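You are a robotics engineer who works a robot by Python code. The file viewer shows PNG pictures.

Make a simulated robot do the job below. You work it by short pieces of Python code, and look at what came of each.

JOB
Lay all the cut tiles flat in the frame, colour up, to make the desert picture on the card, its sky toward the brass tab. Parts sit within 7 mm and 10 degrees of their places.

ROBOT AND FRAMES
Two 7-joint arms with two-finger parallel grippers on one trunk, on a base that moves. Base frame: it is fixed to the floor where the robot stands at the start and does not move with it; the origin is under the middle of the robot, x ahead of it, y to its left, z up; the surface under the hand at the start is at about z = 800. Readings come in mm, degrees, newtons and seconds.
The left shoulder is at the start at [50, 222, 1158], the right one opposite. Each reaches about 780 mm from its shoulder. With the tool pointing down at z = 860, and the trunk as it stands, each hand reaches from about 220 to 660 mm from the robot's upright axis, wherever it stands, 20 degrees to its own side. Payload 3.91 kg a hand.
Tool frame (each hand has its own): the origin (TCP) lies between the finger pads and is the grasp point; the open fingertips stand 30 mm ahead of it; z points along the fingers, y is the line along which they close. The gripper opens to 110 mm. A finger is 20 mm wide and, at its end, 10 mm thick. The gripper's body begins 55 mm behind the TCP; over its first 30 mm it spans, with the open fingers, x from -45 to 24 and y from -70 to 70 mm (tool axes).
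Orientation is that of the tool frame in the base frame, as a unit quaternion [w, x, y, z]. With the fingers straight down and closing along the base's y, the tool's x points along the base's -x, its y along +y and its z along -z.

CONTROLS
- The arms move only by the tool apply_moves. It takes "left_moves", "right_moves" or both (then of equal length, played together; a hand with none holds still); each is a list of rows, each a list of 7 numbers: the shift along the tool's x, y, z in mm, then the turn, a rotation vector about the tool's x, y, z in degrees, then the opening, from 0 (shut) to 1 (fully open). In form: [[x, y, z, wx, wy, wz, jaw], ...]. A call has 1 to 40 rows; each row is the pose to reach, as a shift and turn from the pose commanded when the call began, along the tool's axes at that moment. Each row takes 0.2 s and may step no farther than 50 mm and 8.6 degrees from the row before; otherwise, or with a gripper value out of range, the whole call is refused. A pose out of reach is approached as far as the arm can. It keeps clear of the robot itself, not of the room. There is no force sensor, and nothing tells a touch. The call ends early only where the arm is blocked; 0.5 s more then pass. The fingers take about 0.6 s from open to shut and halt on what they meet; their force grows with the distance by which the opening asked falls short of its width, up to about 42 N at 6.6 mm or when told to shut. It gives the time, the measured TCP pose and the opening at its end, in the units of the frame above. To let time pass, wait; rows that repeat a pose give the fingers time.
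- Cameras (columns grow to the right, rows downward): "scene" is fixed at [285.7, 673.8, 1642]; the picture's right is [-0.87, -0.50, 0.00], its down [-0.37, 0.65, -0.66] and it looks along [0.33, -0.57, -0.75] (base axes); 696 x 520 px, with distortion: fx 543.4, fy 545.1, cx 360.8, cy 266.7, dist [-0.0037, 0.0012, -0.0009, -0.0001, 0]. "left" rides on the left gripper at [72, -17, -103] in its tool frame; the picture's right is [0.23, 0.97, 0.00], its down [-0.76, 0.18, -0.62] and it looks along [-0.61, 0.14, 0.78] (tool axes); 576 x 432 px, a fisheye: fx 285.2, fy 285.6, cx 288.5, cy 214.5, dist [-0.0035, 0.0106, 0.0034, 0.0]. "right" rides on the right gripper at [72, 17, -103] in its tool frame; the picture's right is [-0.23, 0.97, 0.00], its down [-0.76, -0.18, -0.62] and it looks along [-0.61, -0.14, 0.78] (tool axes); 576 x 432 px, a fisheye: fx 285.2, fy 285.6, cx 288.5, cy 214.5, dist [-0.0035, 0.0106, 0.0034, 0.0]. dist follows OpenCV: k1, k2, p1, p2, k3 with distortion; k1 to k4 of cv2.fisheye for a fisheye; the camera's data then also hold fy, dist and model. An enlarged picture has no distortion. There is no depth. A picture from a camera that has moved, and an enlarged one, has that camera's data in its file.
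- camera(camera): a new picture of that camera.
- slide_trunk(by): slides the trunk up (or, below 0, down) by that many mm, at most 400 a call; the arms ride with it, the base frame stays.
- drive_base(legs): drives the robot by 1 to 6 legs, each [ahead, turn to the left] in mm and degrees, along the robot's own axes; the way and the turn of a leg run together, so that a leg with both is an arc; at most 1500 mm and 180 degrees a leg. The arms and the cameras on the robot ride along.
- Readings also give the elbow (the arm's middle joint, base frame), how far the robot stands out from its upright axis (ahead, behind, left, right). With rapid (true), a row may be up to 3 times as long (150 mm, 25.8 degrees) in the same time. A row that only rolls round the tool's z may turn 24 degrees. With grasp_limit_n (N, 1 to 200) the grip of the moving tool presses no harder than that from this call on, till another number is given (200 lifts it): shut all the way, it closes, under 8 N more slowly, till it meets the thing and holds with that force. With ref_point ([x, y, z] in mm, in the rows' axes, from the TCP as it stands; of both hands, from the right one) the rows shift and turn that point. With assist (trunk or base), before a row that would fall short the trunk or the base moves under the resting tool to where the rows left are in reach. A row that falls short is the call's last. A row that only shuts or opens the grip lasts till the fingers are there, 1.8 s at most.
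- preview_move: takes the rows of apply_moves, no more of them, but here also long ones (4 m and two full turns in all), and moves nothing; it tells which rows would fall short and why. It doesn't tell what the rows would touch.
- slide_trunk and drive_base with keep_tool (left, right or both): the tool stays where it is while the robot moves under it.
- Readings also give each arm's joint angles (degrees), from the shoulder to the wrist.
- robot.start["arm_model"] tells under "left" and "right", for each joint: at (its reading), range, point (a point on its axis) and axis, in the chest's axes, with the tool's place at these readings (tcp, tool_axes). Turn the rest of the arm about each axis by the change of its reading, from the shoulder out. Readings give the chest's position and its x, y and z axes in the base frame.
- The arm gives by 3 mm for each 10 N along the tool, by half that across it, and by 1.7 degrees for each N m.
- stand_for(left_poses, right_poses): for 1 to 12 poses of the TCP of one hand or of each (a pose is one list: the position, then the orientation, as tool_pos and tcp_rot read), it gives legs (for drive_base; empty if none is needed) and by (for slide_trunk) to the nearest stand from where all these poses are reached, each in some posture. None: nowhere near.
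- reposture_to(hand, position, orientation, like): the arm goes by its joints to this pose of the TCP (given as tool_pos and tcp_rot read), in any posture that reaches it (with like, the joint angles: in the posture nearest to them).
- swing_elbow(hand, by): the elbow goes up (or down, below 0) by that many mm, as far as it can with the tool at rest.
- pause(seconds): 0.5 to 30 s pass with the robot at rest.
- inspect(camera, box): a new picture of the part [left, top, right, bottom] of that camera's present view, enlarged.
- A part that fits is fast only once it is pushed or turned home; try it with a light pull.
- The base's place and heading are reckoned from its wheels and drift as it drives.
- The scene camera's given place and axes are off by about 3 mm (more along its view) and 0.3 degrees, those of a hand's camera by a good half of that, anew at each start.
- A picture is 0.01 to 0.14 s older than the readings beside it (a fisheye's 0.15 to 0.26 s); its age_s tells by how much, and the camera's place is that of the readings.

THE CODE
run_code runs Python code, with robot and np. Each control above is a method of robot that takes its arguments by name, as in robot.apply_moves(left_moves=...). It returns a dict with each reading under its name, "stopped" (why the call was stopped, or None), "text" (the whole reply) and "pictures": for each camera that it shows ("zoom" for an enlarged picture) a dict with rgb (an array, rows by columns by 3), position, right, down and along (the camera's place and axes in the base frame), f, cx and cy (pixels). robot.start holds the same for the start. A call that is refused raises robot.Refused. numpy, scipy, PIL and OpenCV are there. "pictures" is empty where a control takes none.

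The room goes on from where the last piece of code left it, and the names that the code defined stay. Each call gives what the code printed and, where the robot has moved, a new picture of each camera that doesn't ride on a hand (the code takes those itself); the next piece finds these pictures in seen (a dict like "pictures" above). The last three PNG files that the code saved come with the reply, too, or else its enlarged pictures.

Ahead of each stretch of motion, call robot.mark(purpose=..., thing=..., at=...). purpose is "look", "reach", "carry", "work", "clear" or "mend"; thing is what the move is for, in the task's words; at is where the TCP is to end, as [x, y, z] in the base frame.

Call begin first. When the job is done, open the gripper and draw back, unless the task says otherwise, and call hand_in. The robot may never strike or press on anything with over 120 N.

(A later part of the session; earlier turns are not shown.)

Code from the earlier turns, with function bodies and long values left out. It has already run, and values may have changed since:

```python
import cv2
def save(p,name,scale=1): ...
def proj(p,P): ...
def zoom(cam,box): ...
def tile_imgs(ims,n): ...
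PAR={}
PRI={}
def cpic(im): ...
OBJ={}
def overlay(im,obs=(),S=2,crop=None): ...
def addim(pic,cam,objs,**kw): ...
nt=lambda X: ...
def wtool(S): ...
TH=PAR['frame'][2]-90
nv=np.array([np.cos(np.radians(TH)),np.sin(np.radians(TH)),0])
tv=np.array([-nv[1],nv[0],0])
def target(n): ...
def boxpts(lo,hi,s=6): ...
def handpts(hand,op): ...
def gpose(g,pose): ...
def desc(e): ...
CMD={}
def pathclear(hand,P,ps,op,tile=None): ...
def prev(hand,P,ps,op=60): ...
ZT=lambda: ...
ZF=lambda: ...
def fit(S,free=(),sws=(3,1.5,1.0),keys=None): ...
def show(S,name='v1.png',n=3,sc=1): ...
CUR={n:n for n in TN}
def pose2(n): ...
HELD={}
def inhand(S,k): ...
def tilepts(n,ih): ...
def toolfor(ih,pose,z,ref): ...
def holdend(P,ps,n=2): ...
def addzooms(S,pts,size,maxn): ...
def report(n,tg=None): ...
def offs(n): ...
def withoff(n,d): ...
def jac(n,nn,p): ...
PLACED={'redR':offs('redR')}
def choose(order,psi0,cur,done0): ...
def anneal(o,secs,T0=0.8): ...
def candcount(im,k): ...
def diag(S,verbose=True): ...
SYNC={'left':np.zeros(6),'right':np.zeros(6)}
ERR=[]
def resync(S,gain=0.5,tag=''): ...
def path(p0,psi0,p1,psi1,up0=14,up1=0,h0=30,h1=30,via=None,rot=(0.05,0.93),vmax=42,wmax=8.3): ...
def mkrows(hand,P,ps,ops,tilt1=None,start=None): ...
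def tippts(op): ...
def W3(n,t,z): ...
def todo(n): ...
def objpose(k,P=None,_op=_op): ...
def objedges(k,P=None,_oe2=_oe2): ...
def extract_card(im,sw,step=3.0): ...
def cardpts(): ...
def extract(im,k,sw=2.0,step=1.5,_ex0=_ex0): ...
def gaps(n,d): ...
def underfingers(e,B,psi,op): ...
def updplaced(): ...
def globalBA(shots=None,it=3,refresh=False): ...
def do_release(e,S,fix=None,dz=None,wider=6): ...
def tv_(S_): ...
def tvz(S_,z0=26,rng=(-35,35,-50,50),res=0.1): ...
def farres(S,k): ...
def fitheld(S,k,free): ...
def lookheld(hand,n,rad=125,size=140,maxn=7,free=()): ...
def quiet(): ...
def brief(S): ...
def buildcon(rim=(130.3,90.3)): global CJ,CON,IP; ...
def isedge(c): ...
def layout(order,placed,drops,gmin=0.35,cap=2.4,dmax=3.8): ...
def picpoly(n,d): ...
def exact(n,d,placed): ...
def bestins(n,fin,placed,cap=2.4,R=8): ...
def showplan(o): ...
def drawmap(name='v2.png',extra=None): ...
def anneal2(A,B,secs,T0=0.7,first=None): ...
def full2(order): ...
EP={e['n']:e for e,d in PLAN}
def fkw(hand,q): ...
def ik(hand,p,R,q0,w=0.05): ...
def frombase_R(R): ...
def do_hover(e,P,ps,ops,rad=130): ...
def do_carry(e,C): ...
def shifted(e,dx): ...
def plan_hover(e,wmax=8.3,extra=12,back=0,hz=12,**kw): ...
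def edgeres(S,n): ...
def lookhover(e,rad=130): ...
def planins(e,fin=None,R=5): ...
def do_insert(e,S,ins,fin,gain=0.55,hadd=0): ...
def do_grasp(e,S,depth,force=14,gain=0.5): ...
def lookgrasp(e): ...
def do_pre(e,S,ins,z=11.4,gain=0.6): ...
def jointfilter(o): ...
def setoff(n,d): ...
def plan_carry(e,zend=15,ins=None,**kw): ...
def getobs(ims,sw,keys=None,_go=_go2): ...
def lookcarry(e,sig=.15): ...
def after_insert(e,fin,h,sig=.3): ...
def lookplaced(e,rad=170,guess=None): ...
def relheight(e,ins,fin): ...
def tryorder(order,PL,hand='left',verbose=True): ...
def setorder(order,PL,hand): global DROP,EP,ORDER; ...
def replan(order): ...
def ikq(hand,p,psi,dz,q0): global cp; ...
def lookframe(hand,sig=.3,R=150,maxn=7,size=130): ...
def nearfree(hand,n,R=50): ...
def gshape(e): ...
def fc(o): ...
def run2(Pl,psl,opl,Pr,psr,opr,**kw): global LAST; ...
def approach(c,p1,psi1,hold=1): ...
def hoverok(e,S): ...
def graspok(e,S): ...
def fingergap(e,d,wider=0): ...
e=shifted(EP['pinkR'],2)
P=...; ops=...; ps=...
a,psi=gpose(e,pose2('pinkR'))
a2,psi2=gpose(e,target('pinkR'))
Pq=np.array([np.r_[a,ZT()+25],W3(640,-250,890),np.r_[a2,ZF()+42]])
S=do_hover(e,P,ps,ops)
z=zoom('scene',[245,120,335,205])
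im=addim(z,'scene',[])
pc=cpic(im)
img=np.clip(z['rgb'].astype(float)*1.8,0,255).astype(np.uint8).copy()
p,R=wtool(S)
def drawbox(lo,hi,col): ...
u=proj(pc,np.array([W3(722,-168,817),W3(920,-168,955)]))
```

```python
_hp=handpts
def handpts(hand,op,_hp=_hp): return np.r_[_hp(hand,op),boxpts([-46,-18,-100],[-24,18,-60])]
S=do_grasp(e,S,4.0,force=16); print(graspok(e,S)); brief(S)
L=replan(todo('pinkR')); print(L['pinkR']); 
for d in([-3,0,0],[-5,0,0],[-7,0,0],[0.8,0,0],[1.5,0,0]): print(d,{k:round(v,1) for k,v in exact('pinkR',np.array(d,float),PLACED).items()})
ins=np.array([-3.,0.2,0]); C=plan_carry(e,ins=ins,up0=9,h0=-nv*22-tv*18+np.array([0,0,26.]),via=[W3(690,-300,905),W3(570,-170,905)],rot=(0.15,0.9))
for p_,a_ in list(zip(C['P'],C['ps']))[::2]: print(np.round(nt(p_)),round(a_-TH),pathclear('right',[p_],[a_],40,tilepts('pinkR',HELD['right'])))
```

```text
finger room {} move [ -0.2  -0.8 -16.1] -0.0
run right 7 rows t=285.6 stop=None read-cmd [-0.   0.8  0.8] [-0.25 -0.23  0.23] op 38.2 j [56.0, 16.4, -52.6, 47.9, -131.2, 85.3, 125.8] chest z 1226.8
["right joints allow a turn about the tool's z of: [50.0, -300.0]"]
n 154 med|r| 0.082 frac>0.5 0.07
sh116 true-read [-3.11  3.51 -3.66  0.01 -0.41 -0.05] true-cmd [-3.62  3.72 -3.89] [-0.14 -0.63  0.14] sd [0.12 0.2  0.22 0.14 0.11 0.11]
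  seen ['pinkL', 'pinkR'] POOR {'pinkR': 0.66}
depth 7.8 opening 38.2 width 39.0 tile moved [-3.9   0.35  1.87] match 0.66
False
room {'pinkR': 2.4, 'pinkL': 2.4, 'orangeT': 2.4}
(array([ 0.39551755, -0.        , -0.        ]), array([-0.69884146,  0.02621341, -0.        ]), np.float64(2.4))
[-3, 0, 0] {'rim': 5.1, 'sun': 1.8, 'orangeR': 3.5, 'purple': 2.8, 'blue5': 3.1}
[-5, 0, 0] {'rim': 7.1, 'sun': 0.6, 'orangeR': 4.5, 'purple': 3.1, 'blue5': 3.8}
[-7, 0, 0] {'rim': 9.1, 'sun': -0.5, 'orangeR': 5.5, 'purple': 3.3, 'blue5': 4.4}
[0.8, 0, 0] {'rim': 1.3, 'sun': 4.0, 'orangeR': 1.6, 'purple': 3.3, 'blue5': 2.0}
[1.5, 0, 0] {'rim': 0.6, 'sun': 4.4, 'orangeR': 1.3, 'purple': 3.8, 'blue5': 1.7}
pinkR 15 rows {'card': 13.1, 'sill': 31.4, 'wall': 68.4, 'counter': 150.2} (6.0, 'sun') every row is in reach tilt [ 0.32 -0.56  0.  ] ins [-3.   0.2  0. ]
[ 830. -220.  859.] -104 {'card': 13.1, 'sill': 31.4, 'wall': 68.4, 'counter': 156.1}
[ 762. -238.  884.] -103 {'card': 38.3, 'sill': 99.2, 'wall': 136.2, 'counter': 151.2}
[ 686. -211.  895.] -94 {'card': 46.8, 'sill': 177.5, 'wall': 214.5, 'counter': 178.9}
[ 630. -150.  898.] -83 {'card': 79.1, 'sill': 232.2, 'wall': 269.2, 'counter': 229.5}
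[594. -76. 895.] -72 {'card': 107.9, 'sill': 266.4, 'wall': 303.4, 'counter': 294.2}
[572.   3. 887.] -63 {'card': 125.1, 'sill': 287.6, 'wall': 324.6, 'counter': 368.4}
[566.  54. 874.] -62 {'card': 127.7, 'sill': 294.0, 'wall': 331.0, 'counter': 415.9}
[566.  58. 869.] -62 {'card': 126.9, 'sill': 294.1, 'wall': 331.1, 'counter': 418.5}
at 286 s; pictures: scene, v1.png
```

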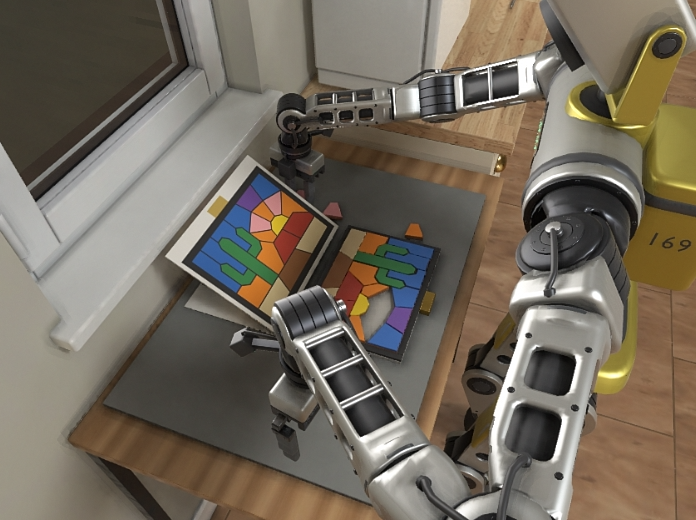

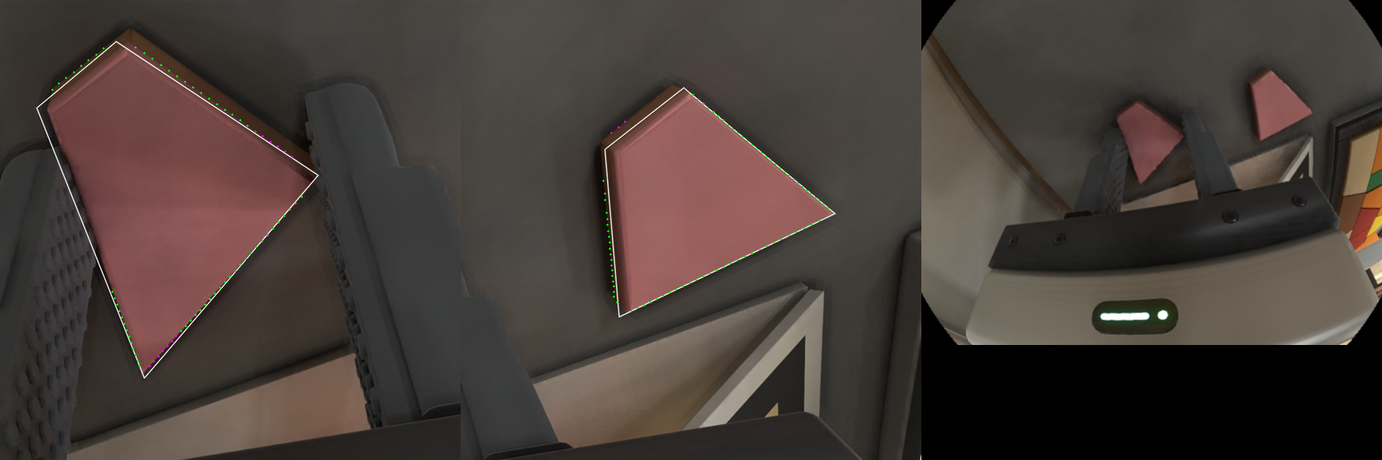

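```python
h_,tag_,tot_,_,_=ERR.pop(); assert tag_=='grasp'
# SYNC_new = SYNC_old + 0.4 d and tot = SYNC_old + d
d_=(tot_-SYNC['right'])/0.6; SYNC['right']=SYNC['right']-0.4*d_; CMD['right']=dict(S['cmd']); print(d_.round(2),SYNC['right'].round(2))
_go3=getobs
def getobs(ims,sw,keys=None,_go=_go3):
    out=_go(ims,sw,keys)
    for o in out:
        if o['k'] not in('frame','card') and OBJ[o['k']]['name'][:4] in('pink','oran'): o['w']=np.where(o['near'],0.02 if sw>1.3 else np.minimum(o['w'],0.3),o['w'])
    return out
k=CUR['pinkR']; PAR[k]=PRI[k][0].copy(); PAR[S['key']][:]=0; fit(S,[k],sws=(2,1.5,1.0,0.8)); S['diag']=diag(S); HELD['right']=inhand(S,k)
print('depth %.1f'%(40-HELD['right'][0][2]),'tile moved',(PAR[k]-PRI[k][0]).round(2),S['diag'],graspok(e,S)); brief(S)
```

```text
[-3.62  3.72 -3.89 -0.14 -0.63  0.14] [-1.12 -1.75 -2.19 -0.19 -0.   -0.18]
n 169 med|r| 0.015 frac>0.5 0.00
sh116 true-read [ 0.27  0.92 -0.11 -0.01  0.    0.01] true-cmd [-0.24  1.14 -0.34] [-0.16 -0.22  0.2 ] sd [0.21 0.23 0.28 0.14 0.12 0.11]
  seen ['pinkL', 'pinkR']  
depth 4.3 tile moved [-0.38  0.15  0.43] {'pinkL': 1, 'pinkR': 1} True
at 286 s; pictures: v1.png
```

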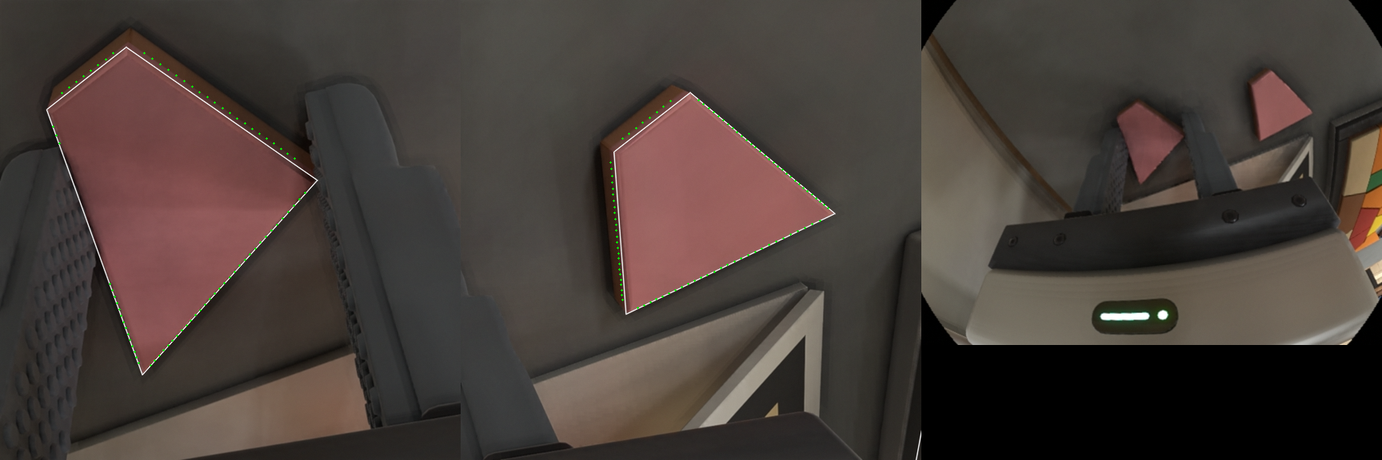

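```python
resync(S,0.3,'grasp'); ins=np.array([-1.5,0.3,0]); print({k:round(v,1) for k,v in exact('pinkR',ins,PLACED).items()})
C=plan_carry(e,ins=ins,up0=8,h0=-nv*20-tv*24+np.array([0,0,28.]),via=[W3(690,-300,905),W3(570,-170,905)],rot=(0.15,0.9))
if C['ok']: S=do_carry(e,C); ins,fin=planins(e)
show(S,sc=0.6); print({k:v.round(2) for k,v in PLACED.items() if k in('sun','orangeR','purple','blue5')})
```

```text
{'rim': 3.6, 'sun': 2.9, 'orangeR': 3.0, 'purple': 2.3, 'blue5': 2.4}
pinkR 15 rows {'card': 15.4, 'sill': 30.5, 'wall': 67.5, 'counter': 147.8} (8.6, 'sun') every row is in reach tilt [ 0.03 -0.27  0.  ] ins [-1.5  0.3  0. ]
run right 15 rows t=288.8 stop=None read-cmd [-0.2 -0.5 -0. ] [-0.13  0.06  0.02] op 38.2 j [43.9, 0.1, -77.2, 95.1, -136.3, 102.4, 144.6] chest z 1227.7
["right joints allow a turn about the tool's z of: [40.0, -330.0]"]
n 1031 med|r| 0.055 frac>0.5 0.01
sh117 true-read [-0.55 -1.47 -0.13  0.23  0.06  0.22] true-cmd [ 0.5  -1.23  1.36] [ 0.35  0.18 -0.06] sd [0.06 0.05 0.05 0.04 0.04 0.02]
  no slip (0.10)
  seen ['redR', 'brown', 'redL', 'tanR', 'sun', 'orangeR', 'blue4', 'purple', 'blue5', 'orangeL', 'pinkR'] POOR {'redR': 0.29, 'redL': 0.57}
pinkR off (picture x,y) [-2.57  0.08] turn -0.06 worst corner 2.60 bottom above floor 16.20..16.65
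  moved? blue4 [-0.22  1.18 -0.03] [-0.96  1.16  0.03]
room {'pinkR': 2.4, 'pinkL': 2.4, 'orangeT': 2.4}
final [ 0.4 -0.  -0. ] {'rim': 1.7, 'sun': 3.7, 'orangeR': 1.7, 'purple': 3.3, 'blue5': 2.0} LP ins [-0.9  0.  -0. ] best ins [-0.9  0.  -0. ] {'rim': 3.0, 'sun': 2.9, 'orangeR': 2.4, 'purple': 2.8, 'blue5': 2.4} path 1.7
{'sun': array([ 0.29, -2.89, -0.58]), 'orangeR': array([-0.4 , -1.07, -0.18]), 'purple': array([-0.82,  1.08,  0.57]), 'blue5': array([-0.25,  1.01,  0.01])}
at 289 s; pictures: scene, v1.png
```

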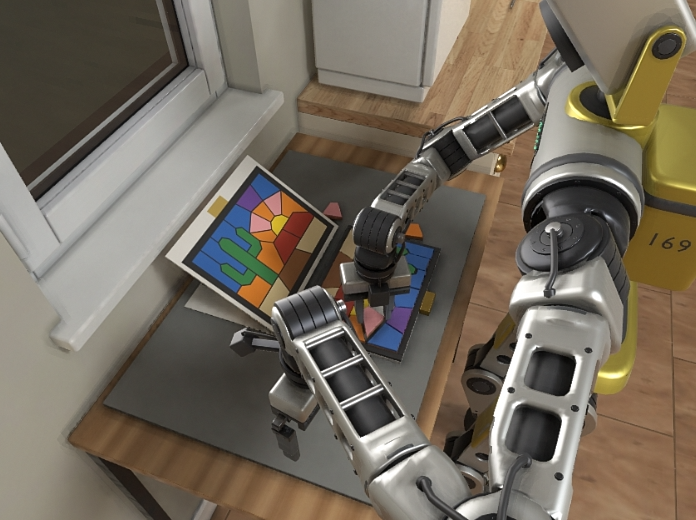

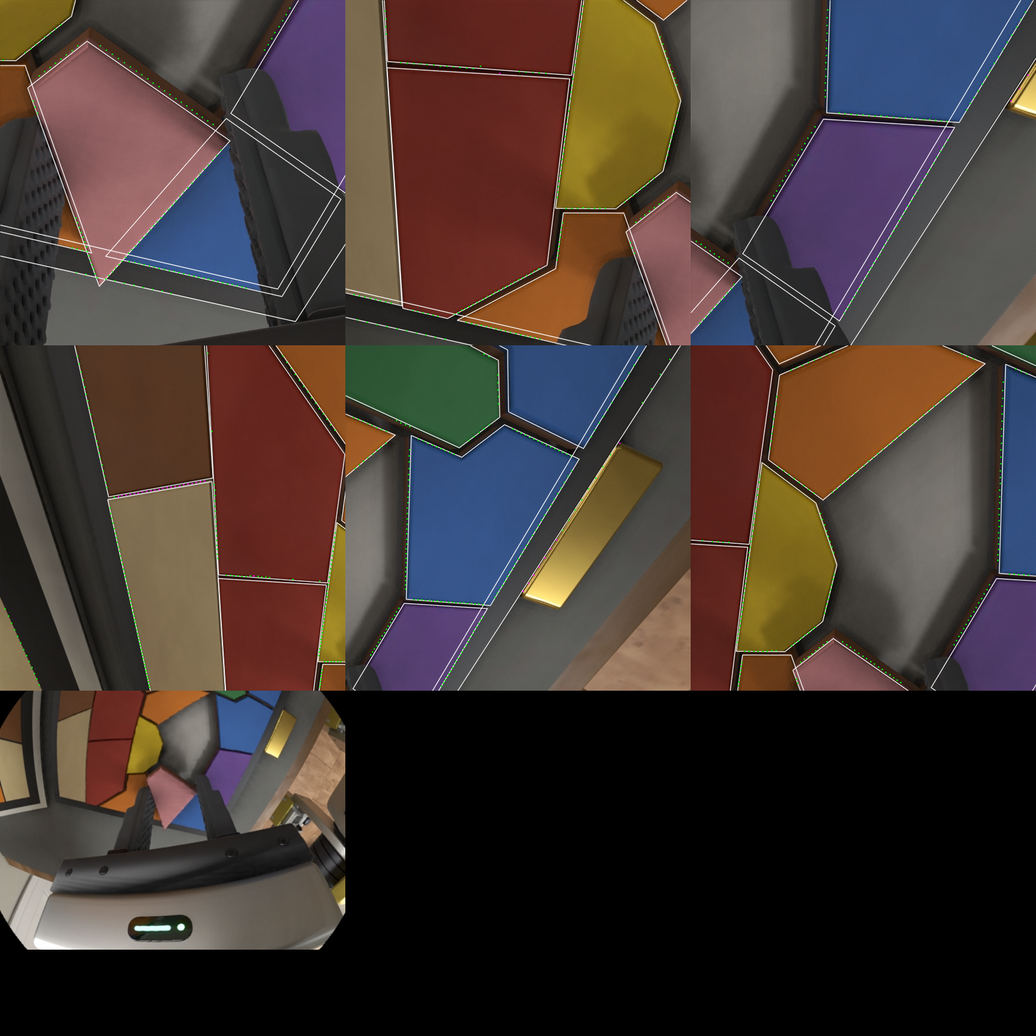

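```python
ins=np.array([-1.2,0.0,0]); S=do_pre(e,S,ins,z=11.8)
if min(exact('pinkR',offs('pinkR'),PLACED).values())>1.3:
    S=do_insert(e,S,ins,[0.5,0,0],gain=0.7)
brief(S)
```

```text
run right 5 rows t=290.4 stop=None read-cmd [-0.8  0.5 -1.9] [-0.38 -0.2   0.02] op 38.2 j [43.8, -0.3, -77.8, 94.1, -136.8, 102.0, 144.6] chest z 1227.7
["right joints allow a turn about the tool's z of: [40.0, -330.0]"]
n 1005 med|r| 0.042 frac>0.5 0.01
sh118 true-read [-0.39  0.14  0.68  0.25 -0.01  0.06] true-cmd [-0.1  -0.19  0.11] [-0.09 -0.11 -0.04] sd [0.05 0.05 0.05 0.04 0.04 0.02]
  no slip (0.15)
  seen ['redR', 'brown', 'redL', 'tanR', 'sun', 'orangeR', 'blue4', 'purple', 'blue5', 'orangeL', 'pinkR'] POOR {'redR': 0.28, 'redL': 0.49}
pinkR off (picture x,y) [-1.44  0.07] turn -0.04 worst corner 1.46 bottom above floor 11.83..11.97
error to ins [-0.24  0.07 -0.04] {'rim': 3.5, 'sun': 2.7, 'orangeR': 2.6, 'purple': 2.7, 'blue5': 2.4}
insert [-1.2  0.   0. ] {'rim': 3.3, 'sun': 2.7, 'orangeR': 2.4, 'purple': 2.8, 'blue5': 2.5} final [0.5 0.  0. ] height 6.2 ['blue5', 'orangeR', 'purple']
run right 9 rows t=292.3 stop=None read-cmd [-0.8  0.3 -0.1] [-0.43 -0.05  0.02] op 38.2 j [43.5, -0.6, -78.1, 93.5, -137.1, 101.5, 144.5] chest z 1227.7
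["right joints allow a turn about the tool's z of: [40.0, -330.0]"]
n 980 med|r| 0.035 frac>0.5 0.01
sh119 true-read [-0.61 -0.89 -0.75  0.28 -0.06  0.24] true-cmd [-0.98 -0.46  1.4 ] [-0.13 -0.12  0.01] sd [0.06 0.05 0.05 0.04 0.04 0.02]
  no slip (0.06)
  seen ['redR', 'brown', 'redL', 'tanR', 'sun', 'orangeR', 'blue4', 'purple', 'blue5', 'orangeL', 'pinkR'] POOR {'redR': 0.28, 'redL': 0.57}
pinkR off (picture x,y) [0.12 0.98] turn 0.01 worst corner 1.00 bottom above floor 7.50..7.70
  moved? purple [-1.    1.1   0.55] [-1.52  1.19  0.57]
error to aim [-0.38  0.98  0.01] gaps {'rim': 2.0, 'sun': 4.3, 'orangeR': 2.5, 'purple': 2.9, 'blue5': 1.0}
at 292 s; pictures: scene, v1.png
```

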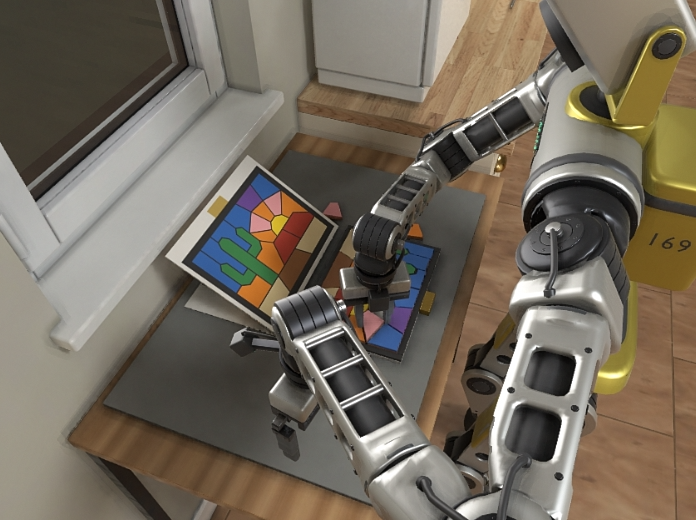

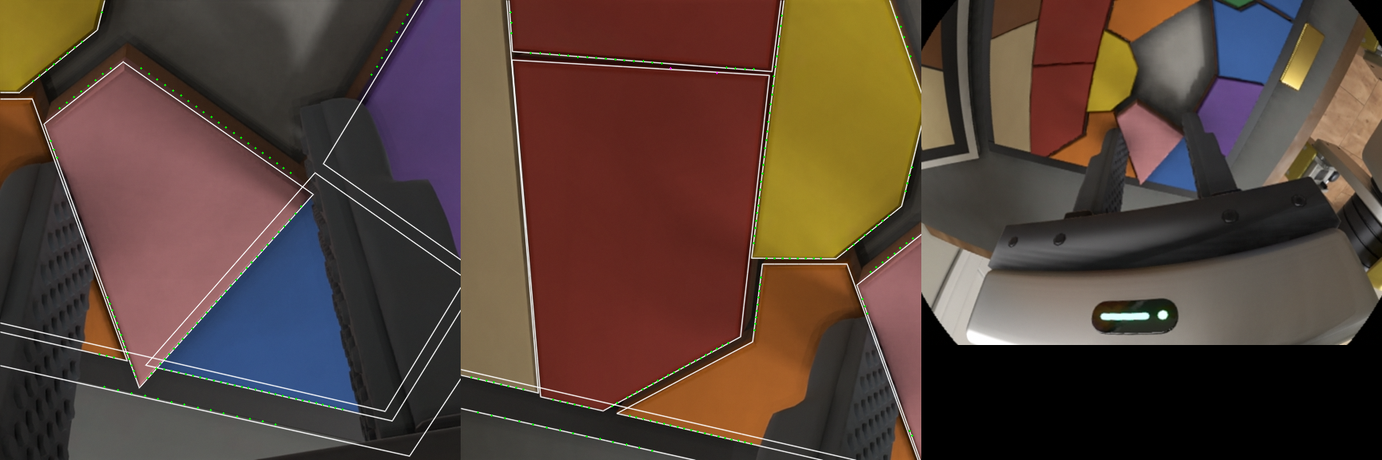

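```python
S=do_release(e,S,fix=[0.4,0.3,0],dz=-1.2); brief(S); setoff('purple',[-0.3,1.08,0.4]); setoff('blue4',[-0.5,1.15,-0.03])
e=EP['pinkL']; print(desc(e),gshape(e)); P,ps,ops=plan_hover(e,extra=14,up0=13,via=[W3(590,-160,912),W3(670,-270,900)],h1=-nv*12-tv*12+np.array([0,0,20.]),rot=(0.04,0.85)); a,psi=gpose(e,pose2('pinkL')); print(pathclear('right',[np.r_[a,ZT()+25]],[psi],e['w']+14))
L=replan(todo('pinkL')); print(L['pinkL'],bestins('pinkL',L['pinkL'][0],PLACED,R=5,cap=3.2))
```

```text
run right 5 rows t=293.7 stop=None read-cmd [-1.1  1.   0.6] [-0.33  0.04  0.26] op 44.6 j [43.5, -0.5, -78.3, 93.3, -137.1, 101.2, 144.0] chest z 1227.7
["right joints allow a turn about the tool's z of: [40.0, -330.0]"]
n 1201 med|r| 0.043 frac>0.5 0.06
sh120 true-read [-1.1  -1.52  0.84  0.15 -0.1   0.29] true-cmd [-0.45 -0.19 -0.21] [-0.07 -0.1   0.48] sd [0.05 0.05 0.05 0.04 0.04 0.02]
  seen ['redR', 'brown', 'redL', 'tanR', 'sun', 'orangeR', 'blue4', 'purple', 'blue5', 'orangeL', 'pinkR'] POOR {'redR': 0.5, 'redL': 0.55, 'pinkR': 0.55}
pinkR off (picture x,y) [1.51 0.34] turn -1.71 worst corner 2.28 bottom above floor -0.00..0.00
gaps {'rim': 0.4, 'sun': 4.5, 'orangeR': 0.2, 'purple': 5.0, 'blue5': 0.6} match 0.55
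pinkL a12 f-1 vtx w45 off-8 psi -96>12 j -142>-86 D461 cl {'card': 15} near {} nb ['armR', 'blue4', 'orangeL', 'orangeT', 'purple'] [[34.3, 7.7], [28.0, 22.6], [-14.1, 22.6], [-3.6, -22.7]]
pinkL 13 rows {'card': 16.9, 'sill': 118.2, 'wall': 155.2, 'counter': 173.2} (12.0, 'pinkL') every row is in reach
{'card': 15.8, 'sill': 118.8, 'wall': 155.2, 'counter': 173.6}
room {'pinkL': 2.4, 'orangeT': 2.4}
(array([-1.87081104,  0.38607843, -0.        ]), array([ 0.57228111,  0.38607843, -0.        ]), np.float64(2.4)) (array([ 1.49615829, -0.26848416,  0.13032958]), 2.519738094641479, 0.8821204366656198)
at 294 s; pictures: scene, v1.png
```

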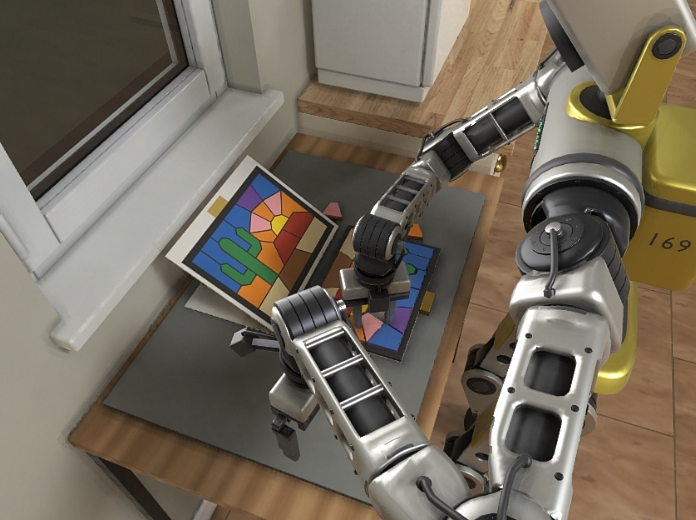

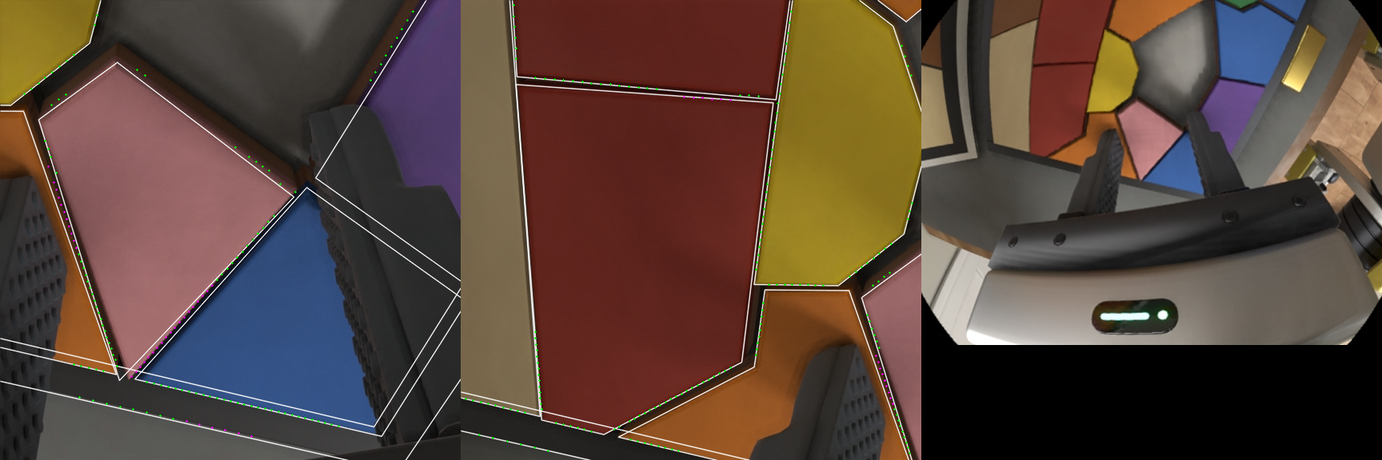

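```python
k=CUR['pinkR']; setoff('pinkR',[0.3,0.8,0.3]); PRI[k]=(PAR[k].copy(),np.array([1.5,1.5,2.]))
fit(S,[k],sws=(1.2,1.0,0.8)); print(diag(S)); report('pinkR'); PLACED['pinkR']=offs('pinkR')
save(tile_imgs([overlay(S['ims'][0],S['ob'],1),S['ims'][0]['pic']['rgb']],2),'v1.png',1.2)
```

```text
n 1197 med|r| 0.063 frac>0.5 0.02
sh120 true-read [-1.1  -1.42  0.75  0.16 -0.13  0.24] true-cmd [-0.44 -0.08 -0.3 ] [-0.06 -0.13  0.43] sd [0.02 0.02 0.03 0.02 0.02 0.01]
  seen ['redR', 'brown', 'redL', 'tanR', 'sun', 'orangeR', 'blue4', 'purple', 'blue5', 'orangeL', 'pinkR'] POOR {'redR': 0.33, 'redL': 0.55, 'blue4': 0.63}
{'redR': 0.33, 'brown': 1, 'redL': 0.55, 'tanR': 1, 'sun': 1, 'orangeR': 1, 'blue4': 0.63, 'purple': 1, 'blue5': 1, 'orangeL': 1, 'pinkR': 1}
pinkR off (picture x,y) [0.89 0.8 ] turn 0.55 worst corner 1.43 bottom above floor -0.00..0.00
at 294 s; pictures: v1.png
```

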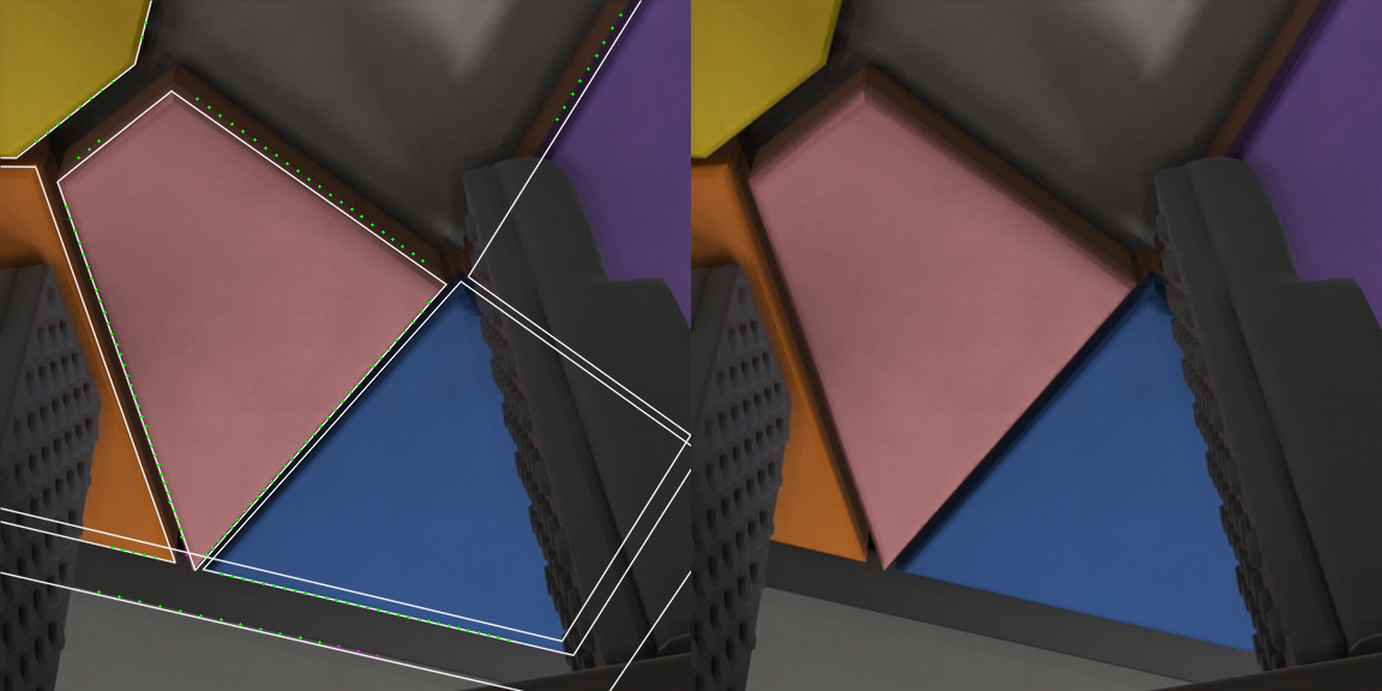

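```python
e=EP['pinkL']; P,ps,ops=plan_hover(e,extra=14,up0=13,via=[W3(590,-160,912),W3(670,-285,900)],h1=-nv*10-tv*18+np.array([0,0,20.]),rot=(0.04,0.85))
assert e['hok']; S=do_hover(e,P,ps,ops)
if hoverok(e,S):
    S=do_grasp(e,S,4.0,force=16); print(graspok(e,S))
brief(S)
```

```text
pinkL 13 rows {'card': 16.9, 'sill': 118.2, 'wall': 155.2, 'counter': 169.1} (12.0, 'pinkL') every row is in reach
run right 13 rows t=296.5 stop=None read-cmd [ 1.6  0.7 -2.7] [-0.01  0.16 -0.18] op 59.3 j [49.2, 30.0, -60.1, 82.1, -125.0, 91.1, 138.2] chest z 1227.8
["right joints allow a turn about the tool's z of: [50.0, -320.0]"]
n 206 med|r| 0.055 frac>0.5 0.00
sh121 true-read [ 0.35  0.55 -1.09  0.03  0.1   0.19] true-cmd [ 1.68  1.27 -1.82] [0.03 0.12 0.08] sd [0.18 0.26 0.33 0.12 0.09 0.09]
  seen ['pinkL', 'tanL']  
tile change [0.05 0.22 0.3 ] match 1.00
hover ok True opening 59.3 {}
finger room {} move [ -0.8  -0.5 -15.1] 0.3
run right 7 rows t=299.2 stop=None read-cmd [ 0.8  0.2 -0.8] [-0.09  0.08  0.33] op 44.1 j [48.1, 29.5, -60.8, 80.6, -125.8, 89.0, 137.1] chest z 1227.8
["right joints allow a turn about the tool's z of: [60.0, -320.0]"]
n 166 med|r| 0.064 frac>0.5 0.02
sh122 true-read [ 0.78  1.36 -1.06  0.02  0.06  0.35] true-cmd [ 0.79  0.99 -1.52] [0.08 0.18 0.35] sd [0.2  0.26 0.31 0.12 0.09 0.1 ]
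  seen ['pinkL']  
depth 5.6 opening 44.1 width 45.1 tile moved [ 0.51 -0.08 -0.36] match 0.97
True
at 299 s; pictures: scene, v1.png
```

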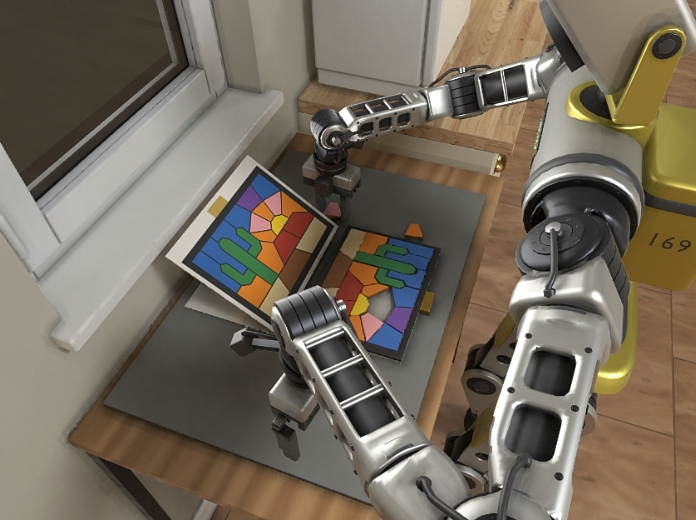

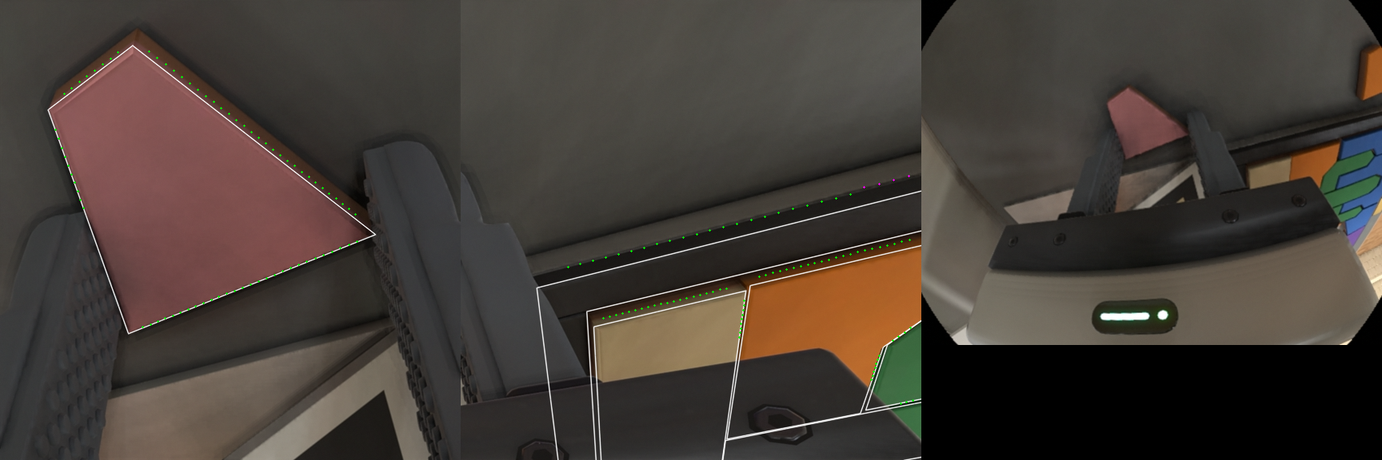

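```python
ins=np.array([1.3,-0.2,0]); C=plan_carry(e,ins=ins,up0=10,h0=-nv*18-tv*14+np.array([0,0,28.]),via=[W3(650,-230,905),W3(575,-110,900)],rot=(0.08,0.93))
if C['ok']: S=do_carry(e,C); ins,fin=planins(e); print(bestins('pinkL',fin,PLACED,R=4,cap=3.2))
show(S,sc=0.6); print({k:v.round(2) for k,v in PLACED.items() if k in('sun','orangeL','purple','blue4','armR','pinkR')})
```

```text
pinkL 19 rows {'card': 16.9, 'sill': 119.6, 'wall': 156.6, 'counter': 176.4} (7.7, 'orangeL') every row is in reach tilt [-0.19  0.02  0.  ] ins [ 1.3 -0.2  0. ]
run right 19 rows t=303.2 stop=None read-cmd [-0.2  1.1  0.1] [ 0.06  0.07 -0.01] op 44.1 j [52.8, 13.5, -86.9, 107.0, -126.2, 94.6, 78.1] chest z 1228.0
["right joints allow a turn about the tool's z of: [120.0, -260.0]"]
n 1495 med|r| 0.039 frac>0.5 0.01
sh123 true-read [ 0.37 -1.07  0.5   0.15 -0.09 -0.01] true-cmd [-0.77  0.57 -0.38] [ 0.24  0.06 -0.21] sd [0.05 0.05 0.04 0.02 0.03 0.02]
  no slip (0.06)
  seen ['orangeT', 'redR', 'redL', 'blue1', 'orangeB', 'armL', 'orangeC', 'sun', 'orangeR', 'blue4', 'blue2', 'trunk', 'blue3', 'purple', 'blue5', 'orangeL', 'armR', 'pinkR', 'pinkL']  
pinkL off (picture x,y) [2.11 0.45] turn -0.21 worst corner 2.24 bottom above floor 14.52..14.73
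  moved? orangeC [-0.32 -1.04  0.28] [-0.01 -0.99  0.26]
  moved? purple [-0.3   1.08  0.4 ] [-0.64  1.09  0.21]
  moved? armR [-1.74 -0.   -0.71] [-1.4   0.07 -0.74]
room {'pinkL': 2.4, 'orangeT': 2.4}
final [-2.3  0.6 -0. ] {'rim': 34.1, 'sun': 5.6, 'blue4': 1.2, 'purple': 3.3, 'orangeL': 0.6, 'armR': 0.7} LP ins [0.6 0.6 0. ] best ins [ 1.4 -0.1 -0. ] {'rim': 34.8, 'sun': 2.9, 'blue4': 3.4, 'purple': 2.4, 'orangeL': 2.4, 'armR': 4.5} path 0.6
(array([ 1.74259804, -0.27199815,  0.12954502]), 2.5244133368292574, 0.6018241153299486)
{'sun': array([ 0.49, -2.84, -0.4 ]), 'blue4': array([-0.69,  1.27, -0.04]), 'purple': array([-0.64,  1.09,  0.21]), 'orangeL': array([ 0.6 , -1.03,  0.28]), 'armR': array([-1.4 ,  0.07, -0.74]), 'pinkR': array([0.63, 0.82, 0.39])}
at 304 s; pictures: scene, v1.png
```

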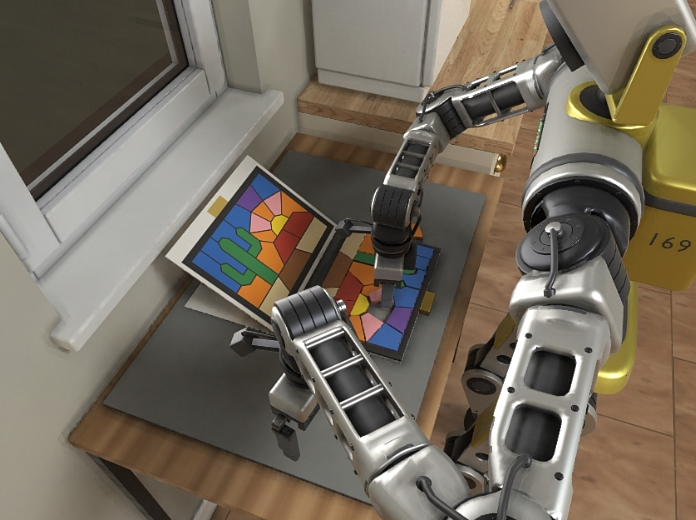

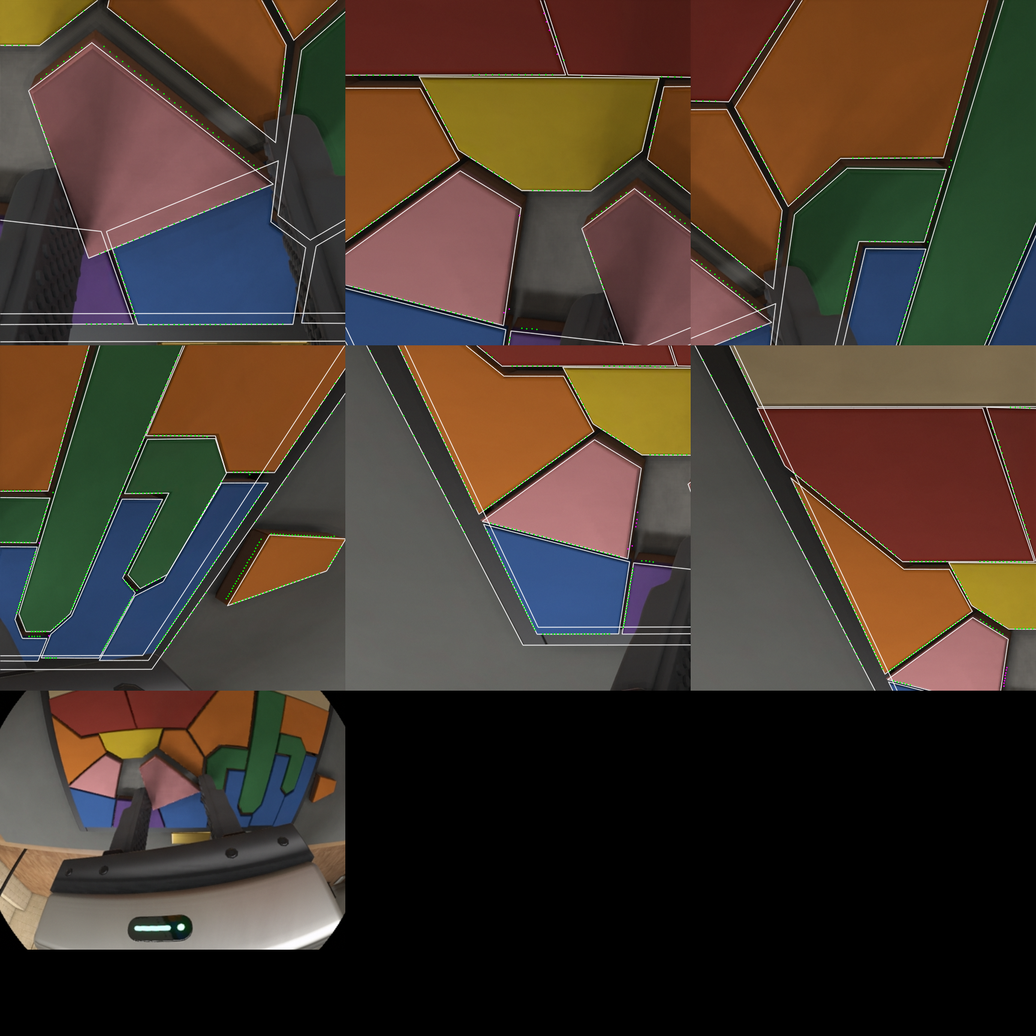

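```python
ins=np.array([1.5,-0.2,0]); S=do_pre(e,S,ins,z=11.8)
if min(exact('pinkL',offs('pinkL'),PLACED).values())>1.3:
    S=do_insert(e,S,ins,[-2.0,0.6,0],gain=0.7,hadd=-0.3)
brief(S)
```

```text
run right 5 rows t=304.8 stop=None read-cmd [ 1.  -0.1 -0.8] [-0.26 -0.11 -0.12] op 44.1 j [52.8, 13.3, -87.2, 106.5, -126.5, 94.6, 78.0] chest z 1228.0
["right joints allow a turn about the tool's z of: [120.0, -260.0]"]
n 1567 med|r| 0.037 frac>0.5 0.00
sh124 true-read [-0.07 -0.25 -0.23  0.07 -0.15 -0.03] true-cmd [0.13 0.14 0.44] [-0.24 -0.11 -0.21] sd [0.05 0.05 0.04 0.02 0.03 0.02]
  no slip (0.05)
  seen ['orangeT', 'redR', 'redL', 'blue1', 'orangeB', 'armL', 'orangeC', 'sun', 'orangeR', 'blue4', 'blue2', 'trunk', 'blue3', 'purple', 'blue5', 'orangeL', 'armR', 'pinkR', 'pinkL']  
pinkL off (picture x,y) [ 1.43 -0.42] turn -0.21 worst corner 1.60 bottom above floor 12.14..12.35
  moved? redL [-0.11 -1.61 -1.07] [-0.04 -1.54 -0.76]
  moved? pinkR [0.63 0.82 0.39] [0.27 1.   0.29]
error to ins [-0.07 -0.22 -0.21] {'rim': 35.1, 'sun': 2.7, 'blue4': 3.6, 'purple': 2.8, 'orangeL': 2.1, 'armR': 4.5}
insert [ 1.5 -0.2  0. ] {'rim': 34.9, 'sun': 2.8, 'blue4': 3.5, 'purple': 2.5, 'orangeL': 2.4, 'armR': 4.5} final [-2.   0.6  0. ] height 7.2 ['armR', 'blue4', 'orangeL', 'purple']
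run right 9 rows t=306.7 stop=None read-cmd [ 0.4  1.5 -0.9] [-0.26 -0.11 -0.12] op 44.1 j [52.3, 14.0, -87.6, 106.6, -127.0, 93.9, 77.7] chest z 1228.0
["right joints allow a turn about the tool's z of: [120.0, -260.0]"]
n 1390 med|r| 0.032 frac>0.5 0.00
sh125 true-read [-0.62 -1.82 -0.09 -0.01 -0.02  0.09] true-cmd [0.83 0.78 0.38] [-0.24 -0.09 -0.23] sd [0.07 0.07 0.05 0.03 0.04 0.03]
  no slip (0.05)
  seen ['orangeT', 'redR', 'redL', 'blue1', 'orangeB', 'armL', 'orangeC', 'sun', 'orangeR', 'blue4', 'blue2', 'trunk', 'blue3', 'purple', 'blue5', 'orangeL', 'armR', 'pinkR', 'pinkL'] POOR {'redR': 0.42, 'orangeL': 0.32}
pinkL off (picture x,y) [-1.55 -0.41] turn -0.23 worst corner 1.71 bottom above floor 7.43..7.64
  moved? redR [-0.41 -2.1  -0.3 ] [-0.49 -2.04  0.38]
  moved? redL [-0.04 -1.54 -0.76] [-0.03 -1.55 -1.22]
  moved? pinkR [0.27 1.   0.29] [-0.05  1.21  0.19]
error to aim [ 0.45 -1.01 -0.23] gaps {'rim': 35.1, 'sun': 4.4, 'blue4': 2.3, 'purple': 3.6, 'orangeL': 0.4, 'armR': 1.4}
at 307 s; pictures: scene, v1.png
```

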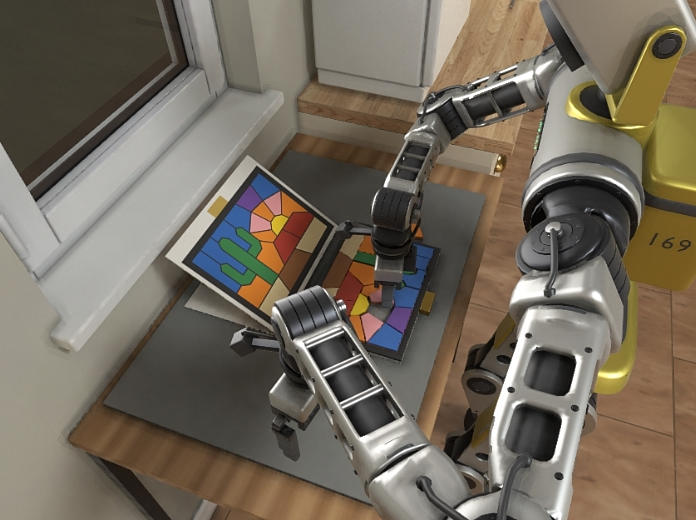

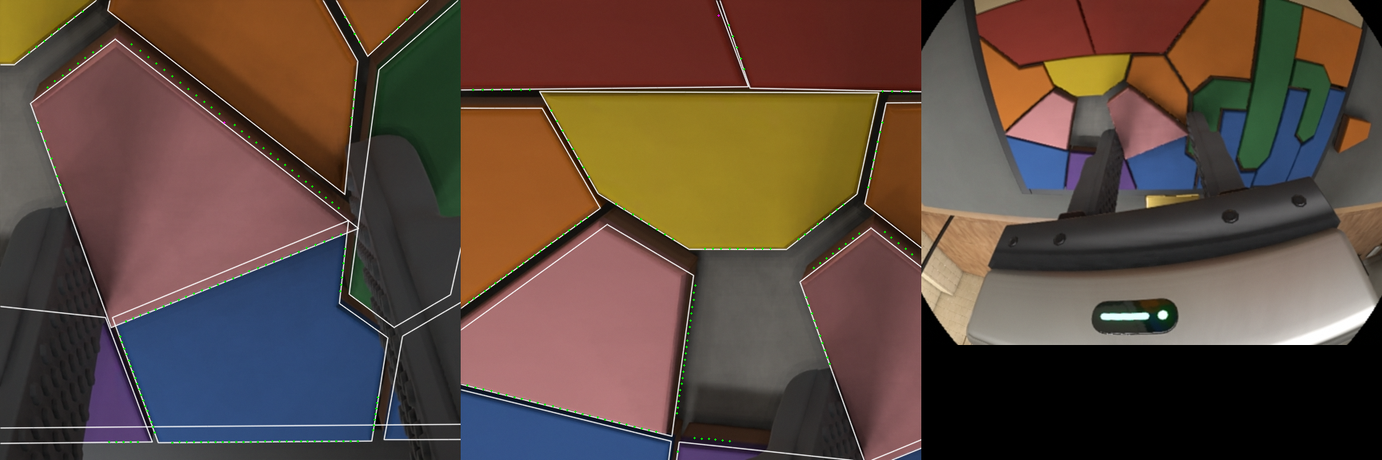

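```python
S=do_release(e,S,fix=[-1.9,0.5,0],dz=-0.2); brief(S); setoff('pinkR',[0.7,0.8,0.45]); print({k:v.round(2) for k,v in PLACED.items() if k in('sun','orangeL','purple','blue4','armR','pinkR','pinkL')})
e=EP['orangeT']; print(desc(e),gshape(e)); P,ps,ops=plan_hover(e,extra=14,up0=13)
print(bestins('orangeT',np.zeros(3),PLACED,R=3,cap=3.5))
```

```text
run right 5 rows t=308.0 stop=None read-cmd [0.2 1.5 0.4] [-0.19 -0.07  0.64] op 51.3 j [52.4, 14.0, -87.8, 106.7, -127.0, 93.9, 77.4] chest z 1228.0
["right joints allow a turn about the tool's z of: [120.0, -260.0]"]
n 1983 med|r| 0.045 frac>0.5 0.01
sh126 true-read [-1.04  0.01 -0.22  0.01 -0.03  0.14] true-cmd [-0.11 -0.23 -0.19] [-0.08 -0.    0.52] sd [0.05 0.05 0.04 0.02 0.03 0.02]
  seen ['orangeT', 'redR', 'brown', 'redL', 'blue1', 'tanL', 'orangeB', 'armL', 'orangeC', 'sun', 'orangeR', 'blue4', 'blue2', 'trunk', 'blue3', 'purple', 'blue5', 'orangeL', 'armR', 'pinkR', 'pinkL']  
pinkL off (picture x,y) [-2.03  1.26] turn -0.01 worst corner 2.39 bottom above floor -0.00..0.00
  moved? redR [-0.49 -2.04  0.38] [-0.34 -2.02 -0.18]
  moved? redL [-0.03 -1.55 -1.22] [ 0.1  -1.56 -0.69]
gaps {'rim': 33.4, 'sun': 6.0, 'blue4': 0.6, 'purple': 2.8, 'orangeL': 1.2, 'armR': 0.9} match 1.00
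{'sun': array([ 0.63, -2.79, -0.39]), 'blue4': array([-0.57,  1.31,  0.12]), 'purple': array([-0.57,  1.11,  0.24]), 'orangeL': array([ 0.76, -0.96,  0.28]), 'armR': array([-1.28,  0.14, -0.63]), 'pinkR': array([0.7 , 0.8 , 0.45]), 'pinkL': array([-2.03,  1.26, -0.01])}
orangeT a82 f-1 vtx w39 off-3 psi 9>82 j -71>-16 D287 cl {} near {} nb ['pinkL', 'purple', 'sun'] [[-3.3, -19.6], [13.7, -17.2], [21.3, 19.6], [-17.9, 19.6]]
orangeT 9 rows {'card': 146.9, 'sill': 254.0, 'wall': 291.0, 'counter': 199.6} (8.1, 'rim') every row is in reach
(array([-0.73278152,  0.06572173,  0.02329537]), 2.2479356915889404, 1.52991585593041)
at 308 s; pictures: scene, v1.png
```

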